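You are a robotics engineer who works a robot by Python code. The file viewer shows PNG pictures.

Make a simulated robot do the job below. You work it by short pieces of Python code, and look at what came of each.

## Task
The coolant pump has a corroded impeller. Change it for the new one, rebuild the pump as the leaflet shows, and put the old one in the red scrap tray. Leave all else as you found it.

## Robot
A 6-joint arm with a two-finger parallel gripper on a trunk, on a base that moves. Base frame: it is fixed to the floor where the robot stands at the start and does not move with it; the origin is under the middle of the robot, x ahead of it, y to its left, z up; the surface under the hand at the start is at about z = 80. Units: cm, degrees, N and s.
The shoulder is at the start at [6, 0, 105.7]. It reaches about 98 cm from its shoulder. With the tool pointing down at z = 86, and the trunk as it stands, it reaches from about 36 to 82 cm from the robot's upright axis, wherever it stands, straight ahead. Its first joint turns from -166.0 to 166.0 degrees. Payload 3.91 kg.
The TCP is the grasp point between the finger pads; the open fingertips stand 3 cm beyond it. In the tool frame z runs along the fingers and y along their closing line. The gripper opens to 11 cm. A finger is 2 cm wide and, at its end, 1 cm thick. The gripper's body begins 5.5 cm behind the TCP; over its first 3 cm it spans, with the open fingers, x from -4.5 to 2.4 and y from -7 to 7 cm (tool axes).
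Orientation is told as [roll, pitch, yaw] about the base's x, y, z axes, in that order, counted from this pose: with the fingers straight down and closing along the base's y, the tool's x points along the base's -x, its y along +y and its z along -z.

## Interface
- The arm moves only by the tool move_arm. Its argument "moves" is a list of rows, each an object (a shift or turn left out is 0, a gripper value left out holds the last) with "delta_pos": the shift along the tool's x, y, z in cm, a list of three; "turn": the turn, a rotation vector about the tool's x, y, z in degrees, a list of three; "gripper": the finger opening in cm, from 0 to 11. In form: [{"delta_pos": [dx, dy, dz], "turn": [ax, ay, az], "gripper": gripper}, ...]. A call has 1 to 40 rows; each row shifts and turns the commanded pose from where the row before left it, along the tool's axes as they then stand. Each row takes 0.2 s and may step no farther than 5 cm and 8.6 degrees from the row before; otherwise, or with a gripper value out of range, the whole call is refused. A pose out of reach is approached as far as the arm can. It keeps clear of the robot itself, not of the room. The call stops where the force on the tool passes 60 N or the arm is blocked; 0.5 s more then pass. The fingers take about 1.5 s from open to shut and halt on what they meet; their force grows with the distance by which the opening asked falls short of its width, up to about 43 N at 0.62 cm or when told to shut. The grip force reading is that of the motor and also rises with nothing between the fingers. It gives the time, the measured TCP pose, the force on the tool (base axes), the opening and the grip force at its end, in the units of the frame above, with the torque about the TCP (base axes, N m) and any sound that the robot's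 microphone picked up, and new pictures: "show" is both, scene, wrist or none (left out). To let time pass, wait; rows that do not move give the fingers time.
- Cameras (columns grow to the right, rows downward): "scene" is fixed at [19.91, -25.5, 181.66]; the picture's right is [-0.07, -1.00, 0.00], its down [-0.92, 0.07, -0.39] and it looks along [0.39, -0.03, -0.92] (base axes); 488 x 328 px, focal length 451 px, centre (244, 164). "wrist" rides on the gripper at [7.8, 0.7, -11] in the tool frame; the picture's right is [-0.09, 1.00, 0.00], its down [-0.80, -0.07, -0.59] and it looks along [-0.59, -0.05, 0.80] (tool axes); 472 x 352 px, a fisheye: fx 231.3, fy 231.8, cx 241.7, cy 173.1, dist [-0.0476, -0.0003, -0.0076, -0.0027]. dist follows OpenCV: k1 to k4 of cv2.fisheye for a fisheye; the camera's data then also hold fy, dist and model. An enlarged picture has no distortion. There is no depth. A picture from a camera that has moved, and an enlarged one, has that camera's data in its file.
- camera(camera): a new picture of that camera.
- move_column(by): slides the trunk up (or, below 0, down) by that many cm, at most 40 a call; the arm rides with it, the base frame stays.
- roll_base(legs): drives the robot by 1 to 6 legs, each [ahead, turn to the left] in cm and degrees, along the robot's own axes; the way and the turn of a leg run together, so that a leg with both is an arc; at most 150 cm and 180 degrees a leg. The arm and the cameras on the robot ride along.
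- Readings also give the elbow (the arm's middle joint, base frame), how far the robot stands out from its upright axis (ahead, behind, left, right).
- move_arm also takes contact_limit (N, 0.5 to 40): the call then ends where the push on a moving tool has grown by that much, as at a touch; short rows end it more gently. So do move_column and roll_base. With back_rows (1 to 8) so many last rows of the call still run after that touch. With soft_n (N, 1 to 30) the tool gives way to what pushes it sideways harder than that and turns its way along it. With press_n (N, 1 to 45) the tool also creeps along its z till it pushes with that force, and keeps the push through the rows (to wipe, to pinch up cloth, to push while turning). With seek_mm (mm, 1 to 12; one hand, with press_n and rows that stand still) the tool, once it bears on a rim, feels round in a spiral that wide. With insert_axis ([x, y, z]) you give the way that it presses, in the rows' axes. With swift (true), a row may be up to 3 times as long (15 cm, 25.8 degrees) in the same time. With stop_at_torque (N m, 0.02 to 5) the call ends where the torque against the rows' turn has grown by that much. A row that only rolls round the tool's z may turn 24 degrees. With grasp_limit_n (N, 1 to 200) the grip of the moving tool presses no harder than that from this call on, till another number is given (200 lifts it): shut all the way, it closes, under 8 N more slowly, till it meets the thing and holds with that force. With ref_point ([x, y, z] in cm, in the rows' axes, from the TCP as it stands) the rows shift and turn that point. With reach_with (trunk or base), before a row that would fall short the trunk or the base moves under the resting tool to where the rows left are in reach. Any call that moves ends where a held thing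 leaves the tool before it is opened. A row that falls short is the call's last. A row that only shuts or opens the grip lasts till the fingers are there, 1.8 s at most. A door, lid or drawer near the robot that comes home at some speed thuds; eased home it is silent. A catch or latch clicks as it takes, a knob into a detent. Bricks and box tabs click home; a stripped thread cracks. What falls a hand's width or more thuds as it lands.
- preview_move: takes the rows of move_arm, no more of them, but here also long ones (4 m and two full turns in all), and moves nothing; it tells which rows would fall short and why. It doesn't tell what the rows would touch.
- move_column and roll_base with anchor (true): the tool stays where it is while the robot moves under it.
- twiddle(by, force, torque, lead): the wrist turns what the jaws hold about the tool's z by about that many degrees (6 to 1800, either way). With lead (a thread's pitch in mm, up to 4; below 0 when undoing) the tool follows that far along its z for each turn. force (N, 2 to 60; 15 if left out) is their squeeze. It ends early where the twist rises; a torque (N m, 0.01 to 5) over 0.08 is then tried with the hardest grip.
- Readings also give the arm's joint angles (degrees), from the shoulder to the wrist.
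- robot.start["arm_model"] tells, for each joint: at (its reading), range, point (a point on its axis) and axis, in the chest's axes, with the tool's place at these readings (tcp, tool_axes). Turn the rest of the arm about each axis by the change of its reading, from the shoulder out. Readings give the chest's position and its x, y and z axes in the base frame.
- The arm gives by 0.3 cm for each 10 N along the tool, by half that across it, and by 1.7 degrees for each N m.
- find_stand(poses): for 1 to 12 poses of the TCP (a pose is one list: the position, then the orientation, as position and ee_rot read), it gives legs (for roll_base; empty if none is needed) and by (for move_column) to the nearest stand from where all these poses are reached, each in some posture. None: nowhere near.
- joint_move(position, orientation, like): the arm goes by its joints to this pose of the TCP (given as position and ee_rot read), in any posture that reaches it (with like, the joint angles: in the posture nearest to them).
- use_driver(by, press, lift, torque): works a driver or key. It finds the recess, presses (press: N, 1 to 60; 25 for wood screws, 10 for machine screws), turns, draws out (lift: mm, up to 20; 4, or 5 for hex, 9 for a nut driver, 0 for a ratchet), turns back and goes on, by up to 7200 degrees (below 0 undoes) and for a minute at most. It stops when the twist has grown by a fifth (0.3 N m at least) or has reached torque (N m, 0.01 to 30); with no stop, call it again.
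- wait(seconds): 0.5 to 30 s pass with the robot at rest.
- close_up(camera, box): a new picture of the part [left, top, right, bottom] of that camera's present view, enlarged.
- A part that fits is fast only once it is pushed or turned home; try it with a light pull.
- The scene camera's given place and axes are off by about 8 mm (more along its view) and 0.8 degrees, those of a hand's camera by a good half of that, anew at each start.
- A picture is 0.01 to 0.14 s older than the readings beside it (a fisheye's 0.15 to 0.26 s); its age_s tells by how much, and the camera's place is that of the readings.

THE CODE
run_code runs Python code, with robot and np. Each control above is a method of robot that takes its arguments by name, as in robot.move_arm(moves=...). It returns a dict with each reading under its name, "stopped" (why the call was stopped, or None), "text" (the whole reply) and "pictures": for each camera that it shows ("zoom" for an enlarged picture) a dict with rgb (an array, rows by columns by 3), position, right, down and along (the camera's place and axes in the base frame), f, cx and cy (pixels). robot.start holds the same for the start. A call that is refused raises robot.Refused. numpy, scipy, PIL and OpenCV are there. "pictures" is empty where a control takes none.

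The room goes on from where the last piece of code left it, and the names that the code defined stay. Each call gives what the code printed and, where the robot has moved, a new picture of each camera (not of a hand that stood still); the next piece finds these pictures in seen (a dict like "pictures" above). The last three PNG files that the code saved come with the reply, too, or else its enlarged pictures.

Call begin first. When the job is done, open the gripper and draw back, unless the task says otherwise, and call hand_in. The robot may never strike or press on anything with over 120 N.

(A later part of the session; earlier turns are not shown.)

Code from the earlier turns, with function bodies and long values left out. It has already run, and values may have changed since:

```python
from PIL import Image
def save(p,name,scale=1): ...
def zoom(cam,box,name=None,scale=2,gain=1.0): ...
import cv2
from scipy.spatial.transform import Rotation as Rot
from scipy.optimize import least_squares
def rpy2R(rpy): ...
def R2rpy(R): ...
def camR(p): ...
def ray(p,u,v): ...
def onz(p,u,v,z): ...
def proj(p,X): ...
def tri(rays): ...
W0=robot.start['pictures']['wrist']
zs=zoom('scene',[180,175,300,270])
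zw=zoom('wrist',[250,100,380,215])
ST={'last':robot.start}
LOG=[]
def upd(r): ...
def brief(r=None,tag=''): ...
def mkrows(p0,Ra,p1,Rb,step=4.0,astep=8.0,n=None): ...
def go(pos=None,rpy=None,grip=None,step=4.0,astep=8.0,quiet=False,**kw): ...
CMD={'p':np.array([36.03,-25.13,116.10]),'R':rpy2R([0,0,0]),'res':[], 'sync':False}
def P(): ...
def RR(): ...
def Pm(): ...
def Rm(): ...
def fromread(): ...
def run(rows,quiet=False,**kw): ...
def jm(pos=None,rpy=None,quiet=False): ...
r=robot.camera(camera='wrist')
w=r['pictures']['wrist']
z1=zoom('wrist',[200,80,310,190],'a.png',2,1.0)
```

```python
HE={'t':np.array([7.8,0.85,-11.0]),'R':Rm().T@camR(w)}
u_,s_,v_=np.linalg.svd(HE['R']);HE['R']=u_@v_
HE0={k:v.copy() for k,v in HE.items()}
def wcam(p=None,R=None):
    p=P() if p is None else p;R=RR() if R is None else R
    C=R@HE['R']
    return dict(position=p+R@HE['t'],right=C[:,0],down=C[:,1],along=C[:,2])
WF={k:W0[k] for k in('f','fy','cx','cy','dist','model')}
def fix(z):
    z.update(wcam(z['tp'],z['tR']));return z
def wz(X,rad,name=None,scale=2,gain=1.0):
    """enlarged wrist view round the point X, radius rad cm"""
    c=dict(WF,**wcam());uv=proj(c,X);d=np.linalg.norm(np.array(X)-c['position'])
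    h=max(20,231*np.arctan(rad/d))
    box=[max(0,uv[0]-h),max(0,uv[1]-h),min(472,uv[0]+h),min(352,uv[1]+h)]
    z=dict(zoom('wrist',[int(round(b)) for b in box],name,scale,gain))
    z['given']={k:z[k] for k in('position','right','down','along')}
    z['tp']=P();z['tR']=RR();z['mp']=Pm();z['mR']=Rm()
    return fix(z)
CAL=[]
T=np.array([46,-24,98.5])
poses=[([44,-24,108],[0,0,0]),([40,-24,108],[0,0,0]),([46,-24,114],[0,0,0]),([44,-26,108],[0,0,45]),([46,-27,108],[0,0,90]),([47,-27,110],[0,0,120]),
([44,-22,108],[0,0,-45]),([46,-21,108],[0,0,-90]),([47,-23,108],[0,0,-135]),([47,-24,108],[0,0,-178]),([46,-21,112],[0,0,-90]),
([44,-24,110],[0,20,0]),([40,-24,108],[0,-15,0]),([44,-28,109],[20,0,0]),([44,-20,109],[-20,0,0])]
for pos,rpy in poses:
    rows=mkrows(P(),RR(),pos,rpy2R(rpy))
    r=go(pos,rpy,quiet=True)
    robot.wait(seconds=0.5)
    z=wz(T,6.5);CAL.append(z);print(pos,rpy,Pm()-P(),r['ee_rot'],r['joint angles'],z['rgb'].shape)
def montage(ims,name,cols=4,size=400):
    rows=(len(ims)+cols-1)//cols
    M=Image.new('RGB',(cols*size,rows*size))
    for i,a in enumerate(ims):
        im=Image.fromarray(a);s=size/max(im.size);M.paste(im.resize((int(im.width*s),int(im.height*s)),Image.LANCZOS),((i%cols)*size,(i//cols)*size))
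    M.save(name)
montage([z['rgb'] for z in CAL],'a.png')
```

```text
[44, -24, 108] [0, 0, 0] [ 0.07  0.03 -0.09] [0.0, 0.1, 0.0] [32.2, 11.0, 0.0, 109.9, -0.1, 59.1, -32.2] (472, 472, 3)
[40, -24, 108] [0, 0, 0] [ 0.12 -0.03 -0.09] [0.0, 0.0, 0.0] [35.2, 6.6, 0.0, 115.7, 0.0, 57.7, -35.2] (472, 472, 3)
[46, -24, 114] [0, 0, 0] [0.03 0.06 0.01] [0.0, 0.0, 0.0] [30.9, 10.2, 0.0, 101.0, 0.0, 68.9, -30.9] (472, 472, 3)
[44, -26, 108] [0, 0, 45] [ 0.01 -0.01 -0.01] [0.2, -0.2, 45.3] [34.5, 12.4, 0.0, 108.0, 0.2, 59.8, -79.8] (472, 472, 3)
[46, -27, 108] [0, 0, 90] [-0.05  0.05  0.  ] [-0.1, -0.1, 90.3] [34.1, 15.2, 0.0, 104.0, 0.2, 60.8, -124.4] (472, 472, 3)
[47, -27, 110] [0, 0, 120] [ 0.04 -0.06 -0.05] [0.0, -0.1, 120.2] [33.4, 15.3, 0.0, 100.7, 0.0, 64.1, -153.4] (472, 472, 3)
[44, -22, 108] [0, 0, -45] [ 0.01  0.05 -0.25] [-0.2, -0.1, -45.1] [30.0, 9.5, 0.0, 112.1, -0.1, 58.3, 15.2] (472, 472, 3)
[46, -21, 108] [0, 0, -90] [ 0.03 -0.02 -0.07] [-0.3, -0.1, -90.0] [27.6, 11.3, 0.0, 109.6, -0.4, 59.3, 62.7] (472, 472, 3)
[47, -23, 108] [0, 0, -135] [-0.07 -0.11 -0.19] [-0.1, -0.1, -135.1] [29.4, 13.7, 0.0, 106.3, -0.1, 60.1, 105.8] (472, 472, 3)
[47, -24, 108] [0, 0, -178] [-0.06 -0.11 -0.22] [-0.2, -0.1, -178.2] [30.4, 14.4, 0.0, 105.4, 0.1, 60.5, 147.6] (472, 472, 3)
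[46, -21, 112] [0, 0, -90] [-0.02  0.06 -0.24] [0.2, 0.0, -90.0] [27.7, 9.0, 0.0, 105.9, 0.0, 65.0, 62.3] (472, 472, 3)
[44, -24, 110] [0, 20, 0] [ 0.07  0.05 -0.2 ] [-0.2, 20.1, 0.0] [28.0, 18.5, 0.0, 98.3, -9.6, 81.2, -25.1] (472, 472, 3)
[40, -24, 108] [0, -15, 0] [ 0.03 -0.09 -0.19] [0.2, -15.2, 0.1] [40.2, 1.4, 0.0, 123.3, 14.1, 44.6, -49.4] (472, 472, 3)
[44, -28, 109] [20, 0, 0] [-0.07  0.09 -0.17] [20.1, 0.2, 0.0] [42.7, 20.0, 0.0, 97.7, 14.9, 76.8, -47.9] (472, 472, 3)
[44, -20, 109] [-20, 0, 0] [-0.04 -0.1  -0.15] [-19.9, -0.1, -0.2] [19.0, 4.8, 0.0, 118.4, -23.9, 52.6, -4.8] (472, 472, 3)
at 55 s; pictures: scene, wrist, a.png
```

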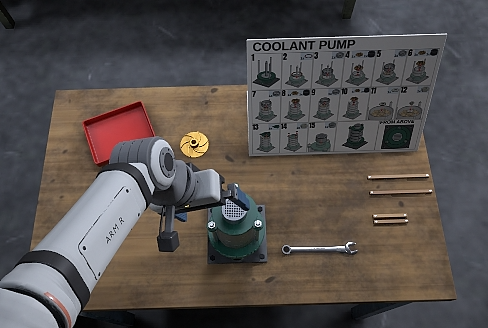

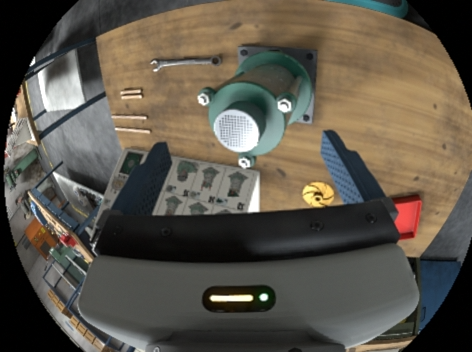

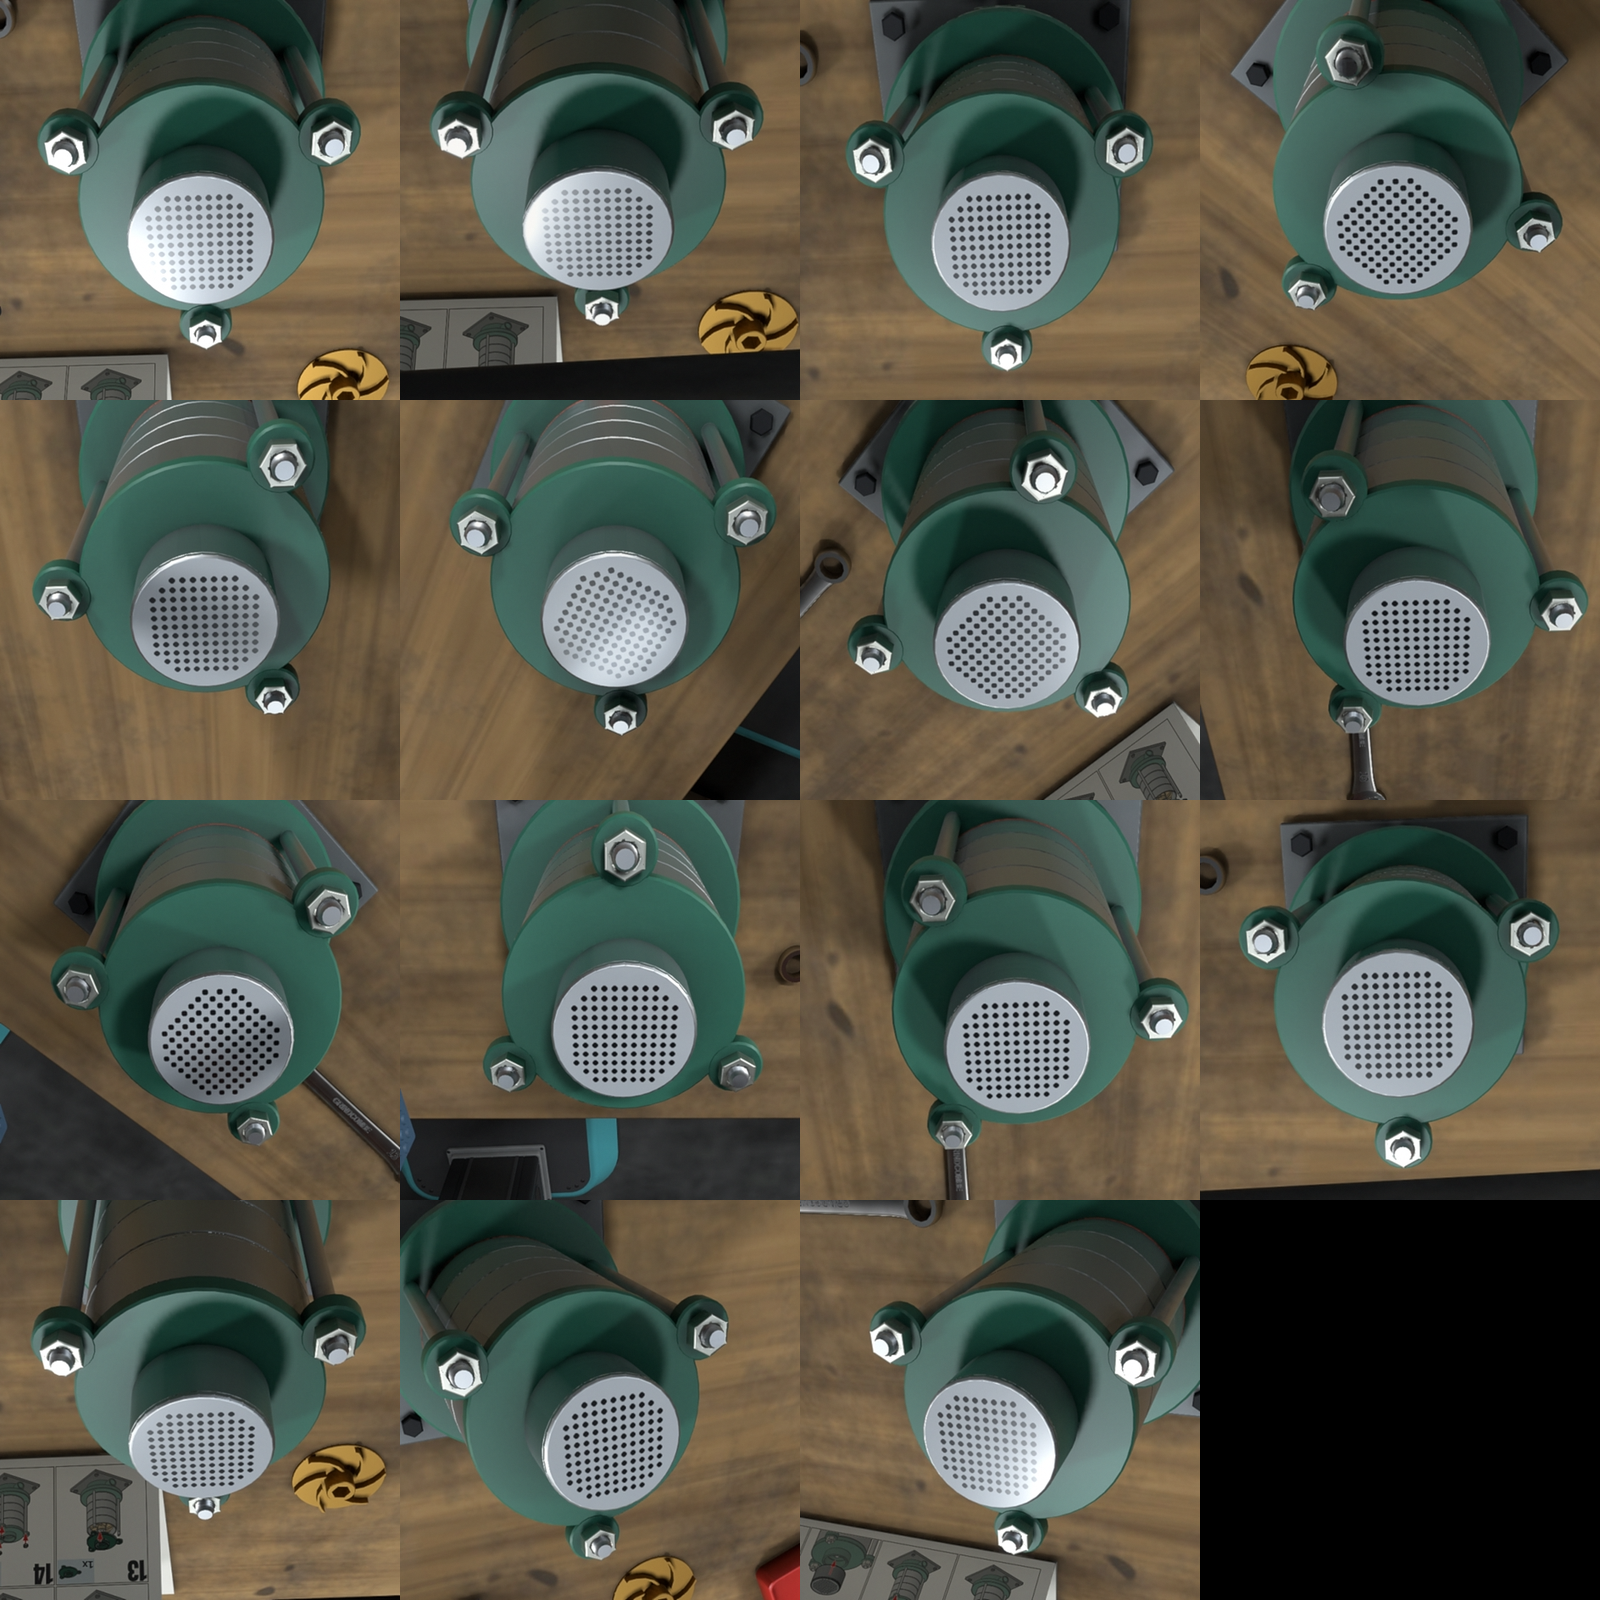

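```python
for l in LOG[-15:]: print(l['clock'],l['position'],l['chest position'],l['chest axes'][0],l['chest axes'][1],l['trunk travel left (down, up)'])
for z in CAL: print(z['given']['position']-z['position'], z['mp']-z['tp'], np.degrees(Rot.from_matrix(camR(z['given'])@camR(z).T).as_rotvec()))
go([44,-24,112],[0,0,0],quiet=True);CMD['res']=[]
for i in range(5):
    go([44,-24,112.5],quiet=True);go([44,-24,112],quiet=True)
print(np.mean(CMD['res'],0),np.std(CMD['res'],0),ST['last']['ee_rot'])
jm()
for i in range(5):
    go([44,-24,112.5],quiet=True);go([44,-24,112],quiet=True)
print(np.mean(CMD['res'],0),np.std(CMD['res'],0),ST['last']['ee_rot'])
```

```text
20.4 [44.07, -23.97, 107.91] [-0.11, -0.01, 105.63] [1.0, 0.0, 0.0006] [0.0, 1.0, -0.0001] [-48.2, 12.8]
22.4 [40.12, -24.03, 107.91] [0.01, -0.13, 105.67] [1.0, 0.0, -0.0002] [0.0, 1.0, 0.0] [-48.2, 12.8]
24.6 [46.03, -23.94, 114.01] [-0.01, -0.12, 105.67] [1.0, 0.0, 0.0001] [0.0, 1.0, 0.0] [-48.2, 12.8]
26.6 [44.01, -26.01, 107.99] [-0.0, -0.14, 105.68] [1.0, 0.0, -0.0001] [0.0, 1.0, 0.0001] [-48.2, 12.8]
28.7 [45.95, -26.95, 108.0] [-0.02, -0.13, 105.67] [1.0, 0.0, 0.0001] [0.0, 1.0, 0.0] [-48.2, 12.8]
30.4 [47.04, -27.06, 109.95] [-0.0, -0.12, 105.67] [1.0, 0.0, -0.0001] [0.0, 1.0, -0.0001] [-48.2, 12.8]
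35.4 [44.01, -21.95, 107.75] [-0.0, -0.13, 105.67] [1.0, 0.0, -0.0001] [0.0, 1.0, 0.0] [-48.2, 12.8]
37.5 [46.03, -21.02, 107.93] [-0.0, -0.12, 105.67] [1.0, 0.0, -0.0001] [0.0, 1.0, -0.0001] [-48.2, 12.8]
39.6 [46.93, -23.11, 107.81] [-0.0, -0.14, 105.67] [1.0, 0.0, -0.0001] [0.0, 1.0, 0.0001] [-48.2, 12.8]
41.8 [46.94, -24.11, 107.78] [-0.0, -0.13, 105.67] [1.0, 0.0, -0.0001] [0.0, 1.0, 0.0] [-48.2, 12.8]
45.0 [45.98, -20.94, 111.76] [0.01, -0.13, 105.67] [1.0, 0.0, -0.0002] [0.0, 1.0, 0.0] [-48.2, 12.8]
48.4 [44.07, -23.95, 109.8] [0.01, -0.12, 105.67] [1.0, 0.0, -0.0002] [0.0, 1.0, -0.0001] [-48.2, 12.8]
50.4 [40.03, -24.09, 107.81] [0.01, -0.14, 105.67] [1.0, 0.0, -0.0002] [0.0, 1.0, 0.0001] [-48.2, 12.8]
52.2 [43.93, -27.91, 108.83] [-0.03, -0.1, 105.68] [1.0, 0.0, 0.0002] [0.0, 1.0, -0.0003] [-48.2, 12.8]
54.2 [43.96, -20.1, 108.85] [-0.01, -0.16, 105.68] [1.0, 0.0, 0.0] [0.0, 1.0, 0.0003] [-48.2, 12.8]
[ 0.17  0.04 -0.06] [ 0.07  0.03 -0.09] [ 0.11  -0.097  0.02 ]
[ 0.17 -0.04 -0.02] [ 0.12 -0.03 -0.09] [-0.03  -0.035 -0.031]
[0.02 0.06 0.1 ] [0.03 0.06 0.01] [ 0.044 -0.086 -0.001]
[ 0.266 -0.036  0.12 ] [ 0.01 -0.01 -0.01] [0.315 0.069 0.04 ]
[0.27 0.2  0.04] [-0.05  0.05  0.  ] [0.094 0.044 0.028]
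[0.186 0.21  0.02 ] [ 0.04 -0.06 -0.05] [ 0.064  0.111 -0.111]
[-0.006  0.064 -0.14 ] [ 0.01  0.05 -0.25] [-0.158 -0.115 -0.006]
[ 0.12  0.17 -0.1 ] [ 0.03 -0.02 -0.07] [-0.369  0.147  0.114]
[-0.106  0.086 -0.11 ] [-0.07 -0.11 -0.19] [-0.202  0.113  0.134]
[ 0.095  0.287 -0.17 ] [-0.06 -0.11 -0.22] [ 0.098  0.207 -0.046]
[-0.08  0.05 -0.1 ] [-0.02  0.06 -0.24] [-0.074 -0.133 -0.22 ]
[ 0.107  0.08  -0.284] [ 0.07  0.05 -0.2 ] [-0.177  0.046 -0.016]
[ 0.031 -0.12  -0.206] [ 0.03 -0.09 -0.19] [ 0.188 -0.088  0.087]
[ 0.12  -0.047 -0.267] [-0.07  0.09 -0.17] [ 0.088  0.081 -0.061]
[ 0.1    0.039 -0.026] [-0.04 -0.1  -0.15] [ 0.305 -0.105 -0.244]
[ 0.045 -0.042 -0.197] [0.053 0.094 0.043] [-0.3, 0.1, -0.2]
 t 62.2 pos [44.08, -24.14, 111.93] rot [-0.3, 0.1, -0.2] F [0.2, 0.3, 1.3] T [0.0, 0.01, 0.04] open 11.03 gf 0.1   []
[-0.003 -0.033 -0.018] [0.054 0.06  0.045] [-0.3, 0.1, -0.2]
at 68 s; pictures: scene, wrist
```

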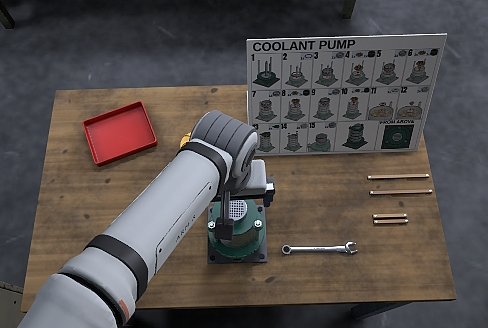

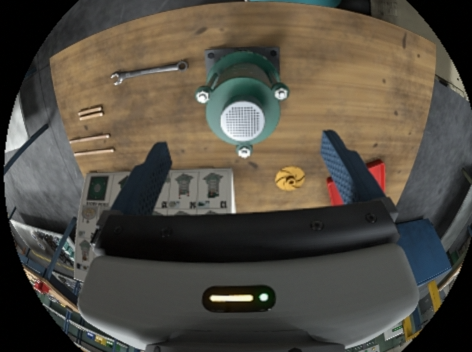

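```python
from scipy import ndimage as ndi
GRID=np.array([(i,j) for i in range(-5,6) for j in range(-4,5) if not(abs(i)==5 and abs(j)==4)],float)
def dots(z):
    g=cv2.cvtColor(z['rgb'],cv2.COLOR_RGB2GRAY).astype(np.float32)
    bh=cv2.morphologyEx(g,cv2.MORPH_BLACKHAT,cv2.getStructuringElement(cv2.MORPH_ELLIPSE,(11,11)))
    cl=g+bh
    m=(bh>0.14*cl)&(cl>110)
    lab,n=ndi.label(m);pts=[]
    for i,sl in enumerate(ndi.find_objects(lab)):
        a=(lab[sl]==i+1).sum();h=sl[0].stop-sl[0].start;w_=sl[1].stop-sl[1].start
        if 6<=a<=70 and h<=10 and w_<=10:
            c=ndi.center_of_mass(bh,lab,i+1);pts.append((c[1]+.5,c[0]+.5))
    pts=np.array(pts)
    D=np.linalg.norm(pts[:,None]-pts[None],axis=2)
    return pts[(D<24).sum(1)>=5]
for z in CAL: z['dots']=dots(z)
print([len(z['dots']) for z in CAL])
CN=HE0['R']
for z in CAL:
    z['aR']=camR(z['given'])@CN.T
    u_,s_,v_=np.linalg.svd(z['aR']);z['aR']=u_@v_
tn=np.mean([z['aR'].T@(z['given']['position']-z['mp']) for z in CAL],0);print(tn,np.std([z['aR'].T@(z['given']['position']-z['mp']) for z in CAL],0))
ims=[]
for z in CAL:
    a=z['rgb'].copy()
    for u,v in z['dots']: cv2.circle(a,(int(u),int(v)),1,(255,0,0),-1)
    ims.append(a)
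montage(ims,'a.png')
```

```text
[103, 109, 109, 109, 109, 109, 109, 109, 103, 109, 109, 109, 110, 110, 108]
[  7.744   0.765 -11.069] [0.104 0.145 0.069]
at 68 s; pictures: a.png
```

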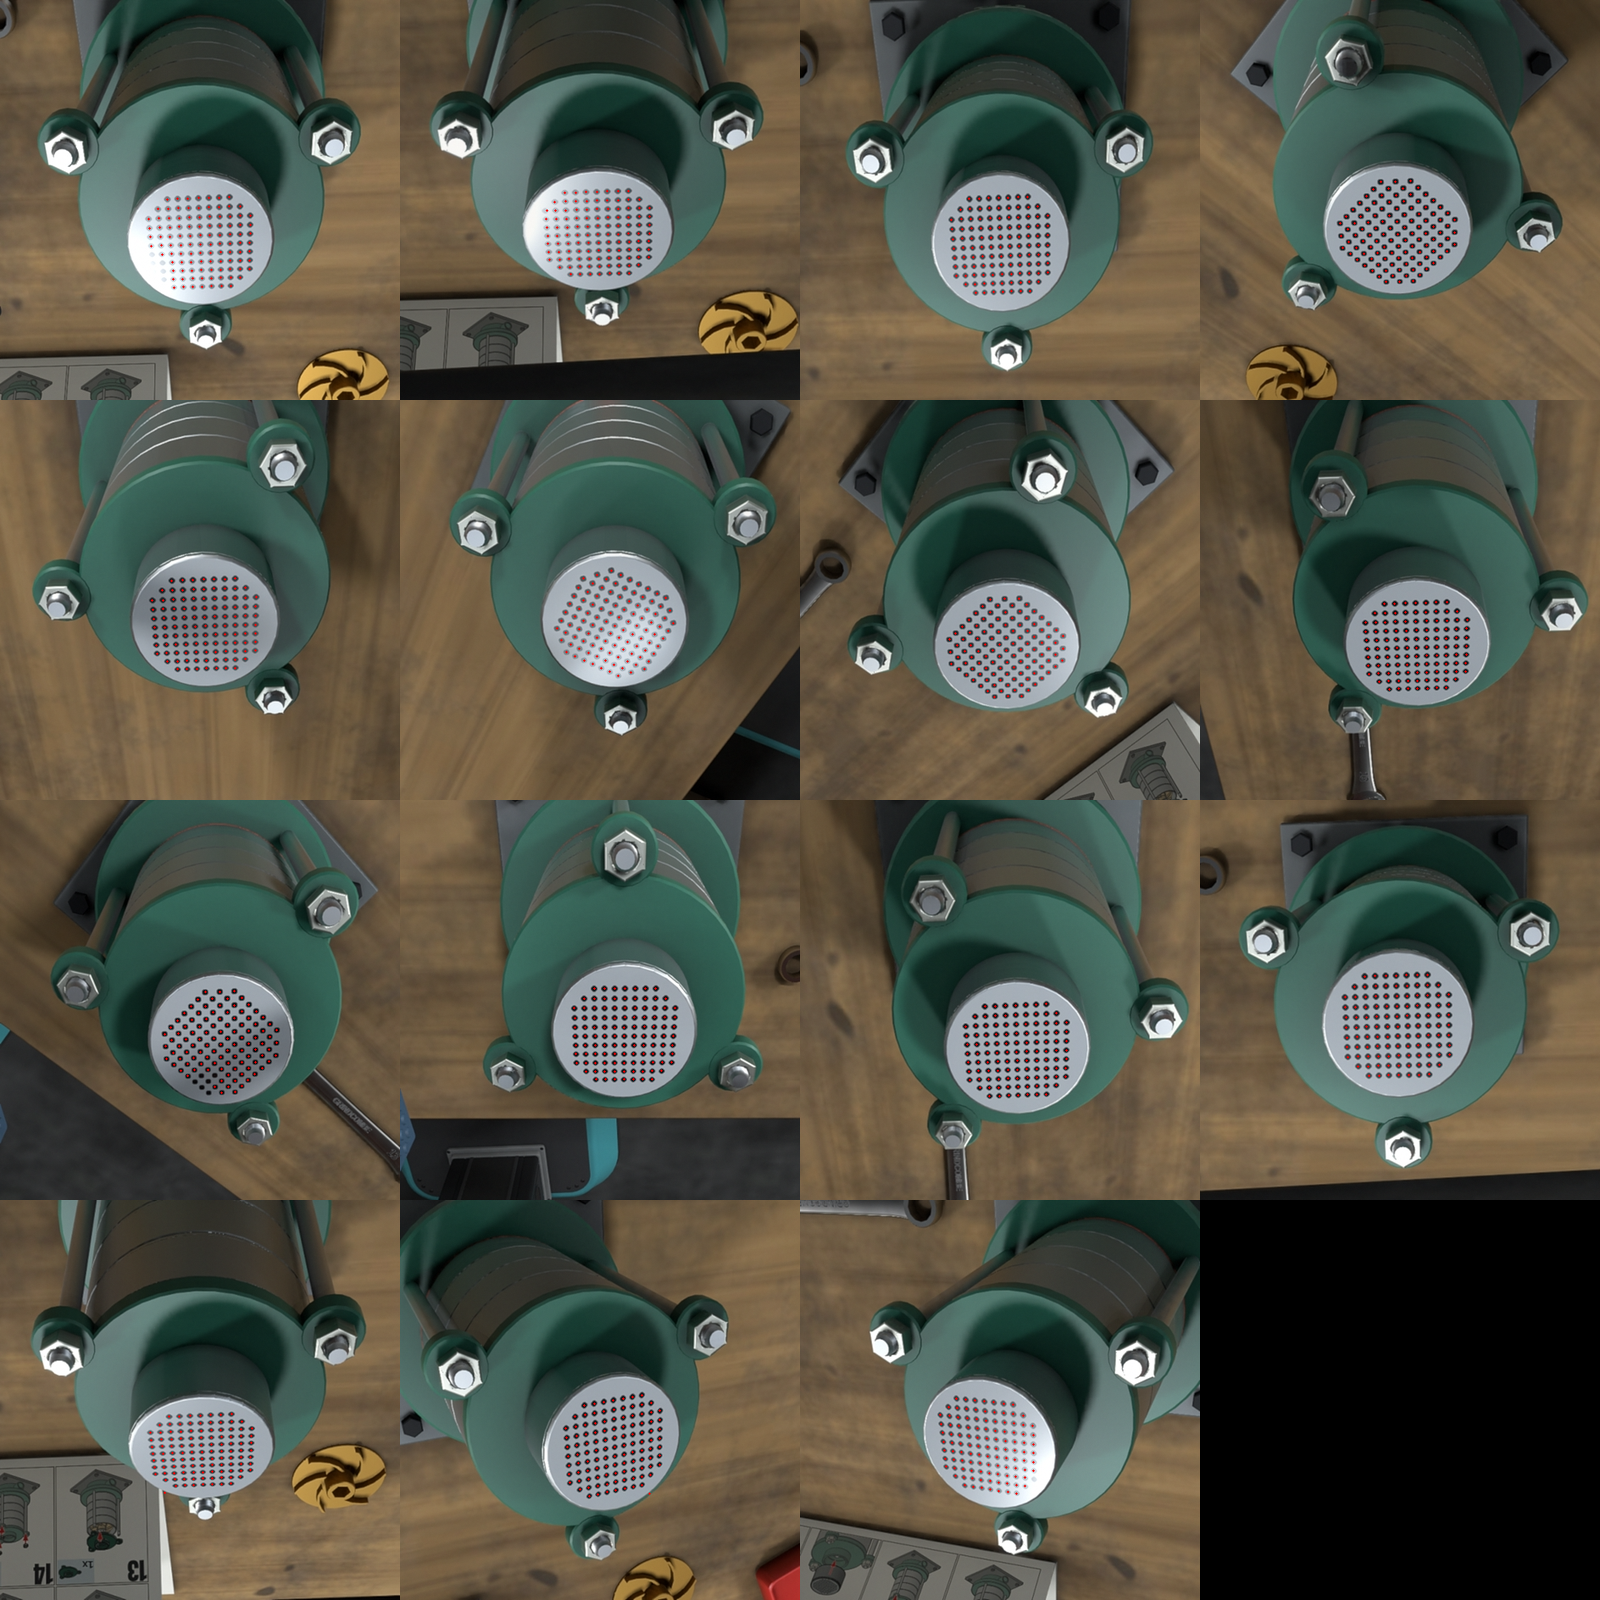

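```python
GRID=np.array([(i,j) for i in range(-5,6) for j in range(-5,6) if not(abs(i)+abs(j)>=9 and max(abs(i),abs(j))==5)],float);print(len(GRID))
c0,_=tri([ray(z,*np.median(z['dots'],0)) for z in CAL]);print(c0,np.round(_,2))
for z in CAL:
    Q=np.array([onz(z,u,v,c0[2])[:2] for u,v in z['dots']])
    best=None
    for s in np.arange(0.26,0.34,0.005):
      for a in np.radians(np.arange(-6,6.1,1)):
        Rz=np.array([[np.cos(a),-np.sin(a)],[np.sin(a),np.cos(a)]])
        G=(Q-Q.mean(0))@Rz/s
        ph=np.angle(np.exp(2j*np.pi*G).mean(0))/2/np.pi;sc=np.abs(np.exp(2j*np.pi*G).mean(0)).sum()
        if best is None or sc>best[0]: best=(sc,s,a,G-ph)
    ij=np.round(best[3]);ok=(np.abs(ij).max(1)<=5)&(np.abs(best[3]-ij).max(1)<0.3)
    z['ij']=ij[ok];z['uv']=z['dots'][ok];print(round(best[0],2),round(best[1],3),round(np.degrees(best[2])),ok.sum(),ij[ok].min(0),ij[ok].max(0))
tN=np.array([7.76,0.76,-11.05])
def unpack(x): return x[:3],Rot.from_rotvec(x[3:6]).as_matrix(),x[6:9],x[9],x[10],x[11],x[12:].reshape(-1,6)
def resid(x,fixf=True):
    t,dR,c,s,a,fs,dv=unpack(x);out=[]
    Rz=np.array([[np.cos(a),-np.sin(a)],[np.sin(a),np.cos(a)]])
    for z,d in zip(CAL,dv):
        p=(z['mp']+z['given']['position']-z['aR']@tN)/2+d[:3]
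        R=Rot.from_rotvec(d[3:]).as_matrix()@z['aR']
        C=R@CN@dR
        X=np.c_[z['ij']@Rz.T*s+c[:2],np.full(len(z['ij']),c[2])]
        q=(X-(p+R@t))@C
        uv=q[:,:2]/q[:,2:]*z['f']*(1+fs)+[z['cx'],z['cy']]
        out+= [((uv-z['uv'])/0.4).ravel(),d[:3]/0.06,d[3:]/np.radians(0.07)]
    out.append([fs/(1e-4 if fixf else 0.02)])
    return np.concatenate(out)
x0=np.r_[tN,0,0,0,c0,0.3,0,0,np.zeros(6*len(CAL))]
for ff in (False,True):
    sol=least_squares(resid,x0,args=(ff,),x_scale='jac');t,dR,c,s,a,fs,dv=unpack(sol.x)
    sd=np.sqrt(np.diag(np.linalg.inv(sol.jac.T@sol.jac)))
    print('t',t,'rot',np.degrees(sol.x[3:6]),'c',c,'s',s,'a',np.degrees(a),'fs',fs,'rms',np.sqrt(np.mean(sol.fun**2)));print(sd[:3],np.degrees(sd[3:6]),sd[6:12])
print(np.c_[dv[:,:3],np.degrees(dv[:,3:])])
```

```text
109
[ 46.224 -24.231 100.186] [0.27 0.24 0.21 0.32 0.47 0.55 0.25 0.36 0.46 0.55 0.42 0.26 0.23 0.16 0.33]
1.99 0.325 -3 103 [-5. -5.] [5. 5.]
1.99 0.325 -3 109 [-5. -5.] [5. 5.]
1.99 0.325 -3 109 [-5. -5.] [5. 5.]
2.0 0.325 -3 109 [-5. -5.] [5. 5.]
2.0 0.325 -3 109 [-5. -5.] [5. 5.]
1.99 0.325 -3 109 [-5. -5.] [5. 5.]
1.99 0.325 -3 109 [-5. -5.] [5. 5.]
1.99 0.325 -3 109 [-5. -5.] [5. 5.]
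1.99 0.325 -3 103 [-5. -5.] [5. 5.]
1.99 0.325 -3 109 [-5. -5.] [5. 5.]
1.97 0.33 -3 109 [-5. -5.] [5. 5.]
1.99 0.325 -3 109 [-5. -5.] [5. 5.]
1.98 0.325 -3 109 [-5. -5.] [5. 5.]
1.98 0.33 -3 109 [-5. -5.] [5. 5.]
1.98 0.325 -3 108 [-5. -5.] [5. 5.]
t [  8.045   0.576 -11.106] rot [ 0.084 -0.173 -0.488] c [ 46.207 -24.338  99.808] s 0.3308640951515158 a -2.425771330665056 fs 0.0036057943128225012 rms 0.16831630038030748
[0.087 0.051 0.185] [0.064 0.148 0.189] [0.018 0.018 0.094 0.002 0.004 0.005]
t [  8.02    0.575 -11.056] rot [ 0.053 -0.177 -0.487] c [ 46.206 -24.338  99.808] s 0.3312197197137504 a -2.426760963963968 fs 1.492545703229282e-06 rms 0.16879328290400522
[0.079 0.051 0.172] [0.047 0.148 0.189] [0.018 0.018 0.094 0.002 0.004 0.   ]
[[-0.004 -0.057 -0.036 -0.028  0.025 -0.017]
 [-0.002  0.032 -0.033  0.037  0.037  0.029]
 [ 0.048  0.002 -0.025 -0.001 -0.013  0.003]
 [-0.02   0.005 -0.097 -0.017  0.017  0.012]
 [-0.003 -0.033 -0.033  0.001 -0.017  0.046]
 [-0.042  0.065 -0.038  0.023  0.     0.046]
 [ 0.007 -0.025  0.022  0.001  0.     0.001]
 [-0.063  0.003 -0.067  0.031  0.007 -0.054]
 [ 0.074  0.062  0.004  0.003 -0.011 -0.058]
 [ 0.004 -0.013  0.11  -0.014  0.014 -0.07 ]
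 [ 0.029 -0.028 -0.002 -0.003 -0.     0.042]
 [ 0.009 -0.045  0.058 -0.014 -0.011 -0.008]
 [-0.042  0.04   0.09   0.014 -0.059 -0.012]
 [ 0.025  0.002  0.077  0.016 -0.01   0.004]
 [-0.019 -0.01  -0.03  -0.008  0.015  0.038]]
at 68 s; pictures: none, as the robot has not moved
```

```python
HE['t']=t.copy();HE['R']=CN@dR
def settle(s=0.5):
    return upd(robot.wait(seconds=s))
def wz(X,rad,name=None,scale=2,gain=1.0,wait=True):
    if wait: settle()
    c=dict(WF,**wcam());uv=proj(c,X);d=np.linalg.norm(np.array(X)-c['position'])
    h=max(20,231*np.arctan(rad/d))
    box=[max(0,uv[0]-h),max(0,uv[1]-h),min(472,uv[0]+h),min(352,uv[1]+h)]
    z=dict(zoom('wrist',[int(round(b)) for b in box],name,scale,gain))
    return tag(z)
def tag(z):
    z['given']={k:z[k] for k in('position','right','down','along')}
    aR=camR(z['given'])@CN.T;u_,s_,v_=np.linalg.svd(aR);z['aR']=u_@v_
    z['mp']=Pm();z['cp']=P()
    z['tR']=z['aR'];z['tp']=(z['mp']+z['given']['position']-z['aR']@tN)/2
    return fix(z)
def assign(z,c,s,a):
    Q=np.array([onz(z,u,v,c[2])[:2] for u,v in z['dots']])
    Rz=np.array([[np.cos(a),-np.sin(a)],[np.sin(a),np.cos(a)]])
    G=(Q-np.median(Q,0))@Rz/s
    G=G-np.angle(np.exp(2j*np.pi*G).mean(0))/2/np.pi
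    ij=np.round(G);ok=(np.abs(ij).max(1)<=5)&(np.abs(G-ij).max(1)<0.3)
    z['ij']=ij[ok];z['uv']=z['dots'][ok];return ok.sum(),ij[ok].min(0),ij[ok].max(0)
T=c.copy()
def tpose(rpy,q):  # TCP so that T lies at q in the tool frame
    return T-rpy2R(rpy)@np.array(q,float)
plan=[([0,0,0],[0,0,6]),([0,0,0],[5,0,7]),([0,35,0],[1,0,9]),([0,40,0],[3,0,10]),([0,-25,0],[2,0,10]),([35,0,0],[1,0,11]),([-35,0,0],[1,0,11]),([0,0,0],[2,6,12]),([0,0,0],[2,-6,12]),([0,0,0],[-3,0,20]),([0,0,0],[7,0,14]),
([0,0,90],[0,0,6]),([0,0,-90],[0,0,6]),([0,0,-178],[0,0,6]),([0,-30,-178],[2,0,10]),([0,0,-90],[6,0,8])]
NEW=[]
for rpy,q in plan:
    if rpy==[0,-30,-178]: continue
    pos=tpose(rpy,q)
    mid=(P()+pos)/2;mid[2]=max(P()[2],pos[2],110)
    go(mid,Rot.from_matrix([RR(),rpy2R(rpy)]).mean().as_matrix() if abs(R2rpy(RR())[2]-rpy[2])<170 else rpy2R([0,0,0]),quiet=True)
    r=go(pos,rpy,quiet=True)
    z=wz(T,3.5 if q[2]<15 else 5);NEW.append(z);print(rpy,q,Pm()-P(),ST['last']['ee_rot'])
go([44,-24,112],[0,0,0],quiet=True);jm()
montage([z['rgb'] for z in NEW],'a.png',size=300)
```

```text
[0, 0, 0] [0, 0, 6] [-0.056 -0.072  0.032] [-0.3, 0.0, -0.2]
[0, 0, 0] [5, 0, 7] [ 0.064  0.018 -0.108] [-0.3, 0.1, -0.2]
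[0, 35, 0] [1, 0, 9] [0.002 0.068 0.054] [-0.2, 34.9, -0.2]
[0, 40, 0] [3, 0, 10] [-0.012  0.048 -0.08 ] [0.4, 39.9, 0.4]
[0, -25, 0] [2, 0, 10] [ 0.017 -0.062  0.064] [0.0, -25.1, -0.1]
[35, 0, 0] [1, 0, 11] [-0.076 -0.003  0.062] [34.9, 0.2, -0.1]
[-35, 0, 0] [1, 0, 11] [ 0.104 -0.032  0.002] [-35.0, -0.1, -0.1]
[0, 0, 0] [2, 6, 12] [-0.066 -0.072  0.052] [-0.1, -0.1, 0.1]
[0, 0, 0] [2, -6, 12] [-0.076 -0.102 -0.108] [0.1, -0.2, 0.0]
[0, 0, 0] [-3, 0, 20] [-0.026  0.038  0.022] [0.1, -0.2, 0.0]
[0, 0, 0] [7, 0, 14] [-0.036 -0.022  0.132] [0.1, -0.2, 0.0]
[0, 0, 90] [0, 0, 6] [-0.066 -0.082  0.082] [0.0, 0.0, 90.1]
[0, 0, -90] [0, 0, 6] [ 0.014  0.048 -0.018] [-0.1, -0.1, -90.0]
[0, 0, -178] [0, 0, 6] [-0.116 -0.082 -0.028] [-0.2, -0.2, -177.6]
[0, 0, -90] [6, 0, 8] [0.144 0.038 0.052] [0.2, 0.2, -90.1]
 t 117.3 pos [43.98, -24.06, 111.94] rot [-0.1, 0.1, 0.1] F [-0.2, -0.1, -0.4] T [0.02, 0.01, 0.03] open 11.03 gf 0.0   []
at 117 s; pictures: scene, wrist, a.png
```

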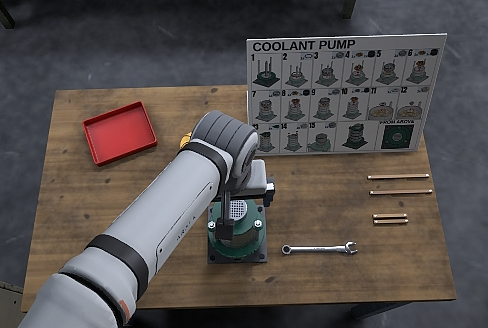

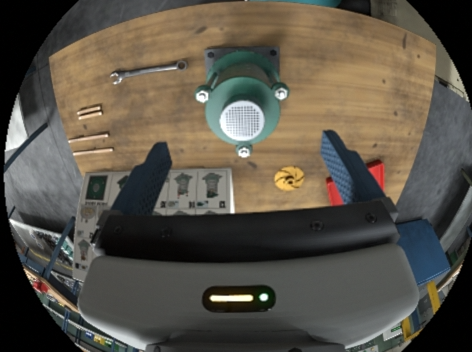

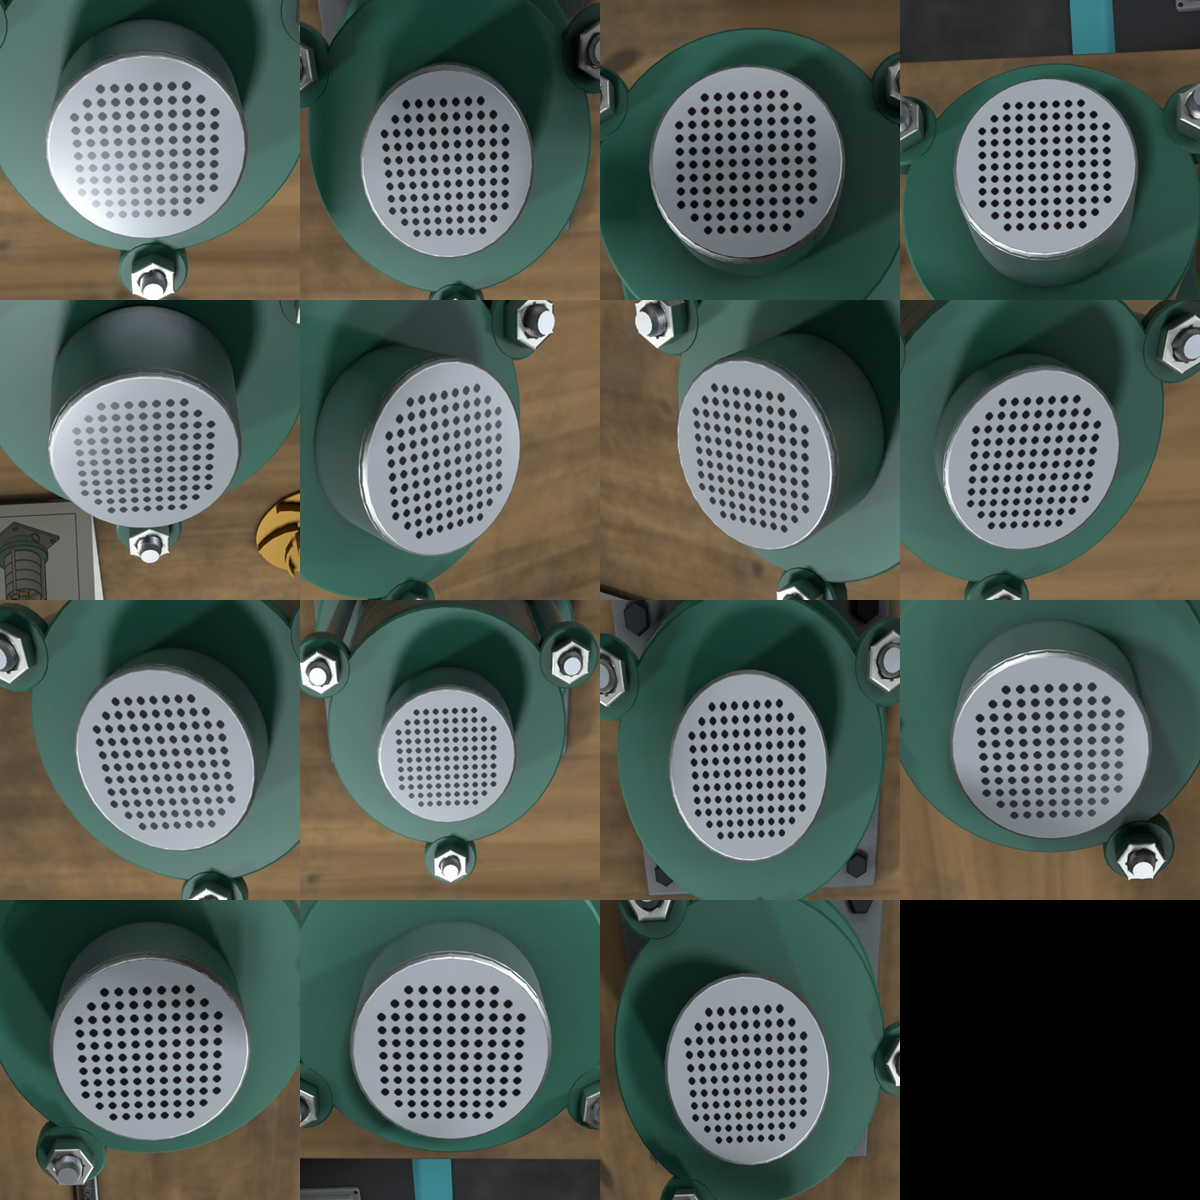

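```python
def dots2(z):
    g=cv2.cvtColor(z['rgb'],cv2.COLOR_RGB2GRAY).astype(np.float32)
    bh=cv2.morphologyEx(g,cv2.MORPH_BLACKHAT,cv2.getStructuringElement(cv2.MORPH_ELLIPSE,(19,19)))
    cl=g+bh
    m=(bh>0.16*cl)&(cl>90)
    lab,n=ndi.label(m);pts=[]
    for i,sl in enumerate(ndi.find_objects(lab)):
        a=(lab[sl]==i+1).sum();h=sl[0].stop-sl[0].start;w_=sl[1].stop-sl[1].start
        if 20<=a<=220 and h<=18 and w_<=18:
            cc=ndi.center_of_mass(bh,lab,i+1);q=(cc[1]+.5,cc[0]+.5)
            if np.linalg.norm(onz(z,*q,T[2])-T)<2.15: pts.append(q)
    return np.array(pts)
for z in NEW:
    z['dots']=dots2(z);print(len(z['dots']),assign(z,c,s,a))
CAL1=list(CAL);CAL=CAL1+NEW
print(np.mean([z['aR'].T@(z['given']['position']-z['mp']) for z in NEW],0),np.std([z['aR'].T@(z['given']['position']-z['mp']) for z in NEW],0))
tN=np.mean([z['aR'].T@(z['given']['position']-z['mp']) for z in NEW],0)
def resid(x,fixf=True):
    t,dR,c,s,a,fs,dv=unpack(x);out=[]
    Rz=np.array([[np.cos(a),-np.sin(a)],[np.sin(a),np.cos(a)]])
    for i,(z,d) in enumerate(zip(CAL,dv)):
        p=(z['mp']+z['given']['position']-z['aR']@tN)/2+d[:3]
        R=Rot.from_rotvec(d[3:]).as_matrix()@z['aR']
        C=R@CN@dR
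        X=np.c_[z['ij']@Rz.T*s+c[:2],np.full(len(z['ij']),c[2])]
        q=(X-(p+R@t))@C
        uv=q[:,:2]/q[:,2:]*z['f']*(1+fs)+[z['cx'],z['cy']]
        out+= [((uv-z['uv'])/0.4).ravel(),d[:3]/(0.06 if i<15 else 0.04),d[3:]/np.radians(0.04)]
    out.append([fs/(1e-4 if fixf else 0.02)])
    return np.concatenate(out)
x0=np.r_[sol.x[:12],np.zeros(6*len(CAL))]
for ff in (False,True):
    sol=least_squares(resid,x0,args=(ff,),x_scale='jac',loss='soft_l1',f_scale=2);t,dR,c,s,a,fs,dv=unpack(sol.x)
    sd=np.sqrt(np.diag(np.linalg.inv(sol.jac.T@sol.jac)))
    print('t',t,'rot',np.degrees(sol.x[3:6]),'c',c,'s',s,'a',np.degrees(a),'fs',fs,'rms',np.sqrt(np.mean(sol.fun**2)));print(sd[:3],np.degrees(sd[3:6]),sd[6:12])
print(np.c_[dv[:,:3],np.degrees(dv[:,3:])][15:]);print(dv[15:,:3].std(0))
print([np.round(z['cp']-(z['tp']+d[:3]),2) for z,d in zip(NEW,dv[15:])])
```

```text
108 (np.int64(108), array([-5., -5.]), array([5., 5.]))
109 (np.int64(109), array([-5., -5.]), array([5., 5.]))
109 (np.int64(109), array([-5., -5.]), array([5., 5.]))
109 (np.int64(109), array([-5., -5.]), array([5., 5.]))
109 (np.int64(109), array([-5., -5.]), array([5., 5.]))
109 (np.int64(109), array([-5., -5.]), array([5., 5.]))
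109 (np.int64(109), array([-5., -5.]), array([5., 5.]))
109 (np.int64(109), array([-5., -5.]), array([5., 5.]))
109 (np.int64(109), array([-5., -5.]), array([5., 5.]))
109 (np.int64(109), array([-5., -5.]), array([5., 5.]))
109 (np.int64(109), array([-5., -5.]), array([5., 5.]))
109 (np.int64(109), array([-5., -5.]), array([5., 5.]))
109 (np.int64(109), array([-5., -5.]), array([5., 5.]))
109 (np.int64(109), array([-5., -5.]), array([5., 5.]))
109 (np.int64(109), array([-5., -5.]), array([5., 5.]))
[  7.731   0.794 -11.034] [0.139 0.15  0.092]
t [  8.03    0.644 -11.107] rot [ 0.053 -0.293 -0.348] c [ 46.203 -24.328  99.807] s 0.3323555914845081 a -2.620126003540982 fs -0.0003798435863839206 rms 0.1835731356367904
[0.023 0.017 0.057] [0.029 0.043 0.054] [0.012 0.012 0.034 0.001 0.001 0.001]
t [  8.032   0.644 -11.11 ] rot [ 0.058 -0.293 -0.348] c [ 46.203 -24.328  99.806] s 0.3323047845650116 a -2.620213669003866 fs -2.6424701347076575e-06 rms 0.1836568596174526
[0.023 0.017 0.056] [0.025 0.043 0.054] [0.012 0.012 0.034 0.001 0.001 0.   ]
[[ 0.112  0.005  0.018 -0.016 -0.002 -0.028]
 [-0.019  0.057  0.03   0.003  0.002  0.013]
 [-0.09  -0.041 -0.015  0.001  0.001  0.037]
 [ 0.027  0.025  0.062 -0.003 -0.001 -0.042]
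 [ 0.016  0.07  -0.059 -0.007  0.006  0.03 ]
 [ 0.04  -0.037 -0.033 -0.017 -0.014  0.039]
 [-0.12   0.003 -0.006  0.001 -0.003 -0.06 ]
 [ 0.027 -0.015  0.004  0.002 -0.004 -0.035]
 [ 0.018  0.052  0.038  0.001 -0.008 -0.017]
 [ 0.022 -0.008  0.004 -0.009 -0.011  0.037]
 [-0.077  0.007 -0.072  0.001  0.008  0.028]
 [ 0.019 -0.004 -0.028 -0.001  0.005  0.021]
 [-0.016 -0.105  0.033 -0.011 -0.006  0.004]
 [ 0.045 -0.007  0.046  0.004 -0.002  0.014]
 [-0.011 -0.07  -0.035 -0.01   0.004  0.036]]
[0.057 0.045 0.038]
[array([-0.08, -0.08, -0.05]), array([-0.06, -0.09,  0.1 ]), array([ 0.03, -0.08, -0.01]), array([-0.  , -0.13,  0.02]), array([-0.06, -0.07,  0.02]), array([ 0.01, -0.09,  0.  ]), array([-0.03,  0.04, -0.  ]), array([-0.03, -0.01,  0.  ]), array([-0.03,  0.05,  0.05]), array([-0.01, -0.06,  0.02]), array([ 0.06, -0.04, -0.02]), array([-0.06, -0.04, -0.07]), array([ 0.02, -0.05, -0.11]), array([-0.03, -0.05, -0.09]), array([-0.07, -0.08,  0.  ])]
at 117 s; pictures: none, as the robot has not moved
```

```python
HE['t']=t.copy();HE['R']=CN@dR
for z,d in zip(CAL,dv):
    z['tp']=(z['mp']+z['given']['position']-z['aR']@tN)/2+d[:3];z['tR']=Rot.from_rotvec(d[3:]).as_matrix()@z['aR'];fix(z)
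def tag(z):
    z['given']={k:z[k] for k in('position','right','down','along')}
    aR=camR(z['given'])@CN.T;u_,s_,v_=np.linalg.svd(aR);z['aR']=u_@v_
    z['mp']=Pm();z['cp']=P();z['tR']=z['aR']
    m=0.8*z['mp']+0.2*(z['given']['position']-z['aR']@tN)
    z['tp']=0.5*(m+z['cp']) if np.linalg.norm(m-z['cp'])<0.22 else m
    return fix(z)
C0=c.copy()
def rect(z,cen,half,n=400,ticks=True,gain=1.0,marks=()):
    """top view on the plane z=cen[2]; up = +x, left = +y"""
    g=(np.arange(n)+.5)/n*2*half-half
    X=np.stack([np.broadcast_to(cen[0]-g[:,None],(n,n)),np.broadcast_to(cen[1]-g[None,:],(n,n)),np.full((n,n),cen[2])],-1).reshape(-1,3)
    uv=(proj(z,X)-.5).reshape(n,n,2).astype(np.float32)
    a=cv2.remap(z['rgb'],uv[...,0],uv[...,1],cv2.INTER_CUBIC)
    a=np.clip(a.astype(float)*gain,0,255).astype(np.uint8)
    if ticks:
        cv2.line(a,(n//2-8,n//2),(n//2+8,n//2),(255,0,0),1);cv2.line(a,(n//2,n//2-8),(n//2,n//2+8),(255,0,0),1)
    for m in marks:
        pts=np.c_[(cen[1]-m[:,1]+half)/(2*half)*n-.5,(cen[0]-m[:,0]+half)/(2*half)*n-.5]
        cv2.polylines(a,[np.round(pts*16).astype(np.int32)],True,(0,255,255),1,cv2.LINE_AA,4)
    return a
def circ(c,r,n=72):
    t=np.linspace(0,2*np.pi,n,endpoint=False);return np.c_[c[0]+r*np.cos(t),c[1]+r*np.sin(t),np.full(n,c[2])]
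def hexa(c,af,ang):
    t=np.radians(ang+30+60*np.arange(6));r=af/np.sqrt(3);return np.c_[c[0]+r*np.cos(t),c[1]+r*np.sin(t),np.full(6,c[2])]
def over(z,curves,scale=2,gain=1.0,name=None,col=(255,0,255)):
    a=cv2.resize(np.clip(z['rgb'].astype(float)*gain,0,255).astype(np.uint8),None,fx=scale,fy=scale,interpolation=cv2.INTER_CUBIC)
    for m in curves:
        uv=np.atleast_2d(proj(z,m))*scale-.5
        cv2.polylines(a,[np.round(uv*16).astype(np.int32)],True,col,1,cv2.LINE_AA,4)
    if name: Image.fromarray(a).save(name)
    return a
k=472/400
tips={'A':[(0,206,339),(2,1007-800,357),(4,273,701-400),(7,1331-1200,497-400),(9,625-400,858-800),(11,1403-1200,1154-800)],
'B':[(0,63,156),(2,870-800,161),(4,285,469-400),(7,1353-1200,722-400),(9,739-400,1078-800),(11,1263-1200,942-800)],
'C':[(0,334,148),(2,1127-800,153),(4,57,607-400),(7,1560-1200,613-400),(9,506-400,1079-800),(11,1533-1200,935-800)]}
ROD={}
for n_,l in tips.items():
    X,e=tri([ray(CAL[i],u*k,v*k) for i,u,v in l]);ROD[n_]=X;d=X-C0;print(n_,X,np.round(e,2),np.hypot(*d[:2]),np.degrees(np.arctan2(d[1],d[0])))
print(np.mean(list(ROD.values()),0))
montage([rect(CAL[i],ROD[n_],1.3,300) for n_ in 'ABC' for i in (0,2,4,7,9,11)],'a.png',6,260)
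```

```text
A [ 47.777 -23.193 102.462] [1.15 1.69 3.55 5.91 4.52 1.93] 1.9403024364533417 35.807793187641195
B [ 43.4   -28.713  98.026] [0.05 0.05 0.06 0.06 0.02 0.04] 5.205144353179784 -122.59306179110595
C [ 46.189 -21.307 100.395] [3.26 3.09 6.31 4.6  1.39 2.99] 3.021204184428534 90.26743510228121
[ 45.789 -24.404 100.295]
at 117 s; pictures: a.png
```

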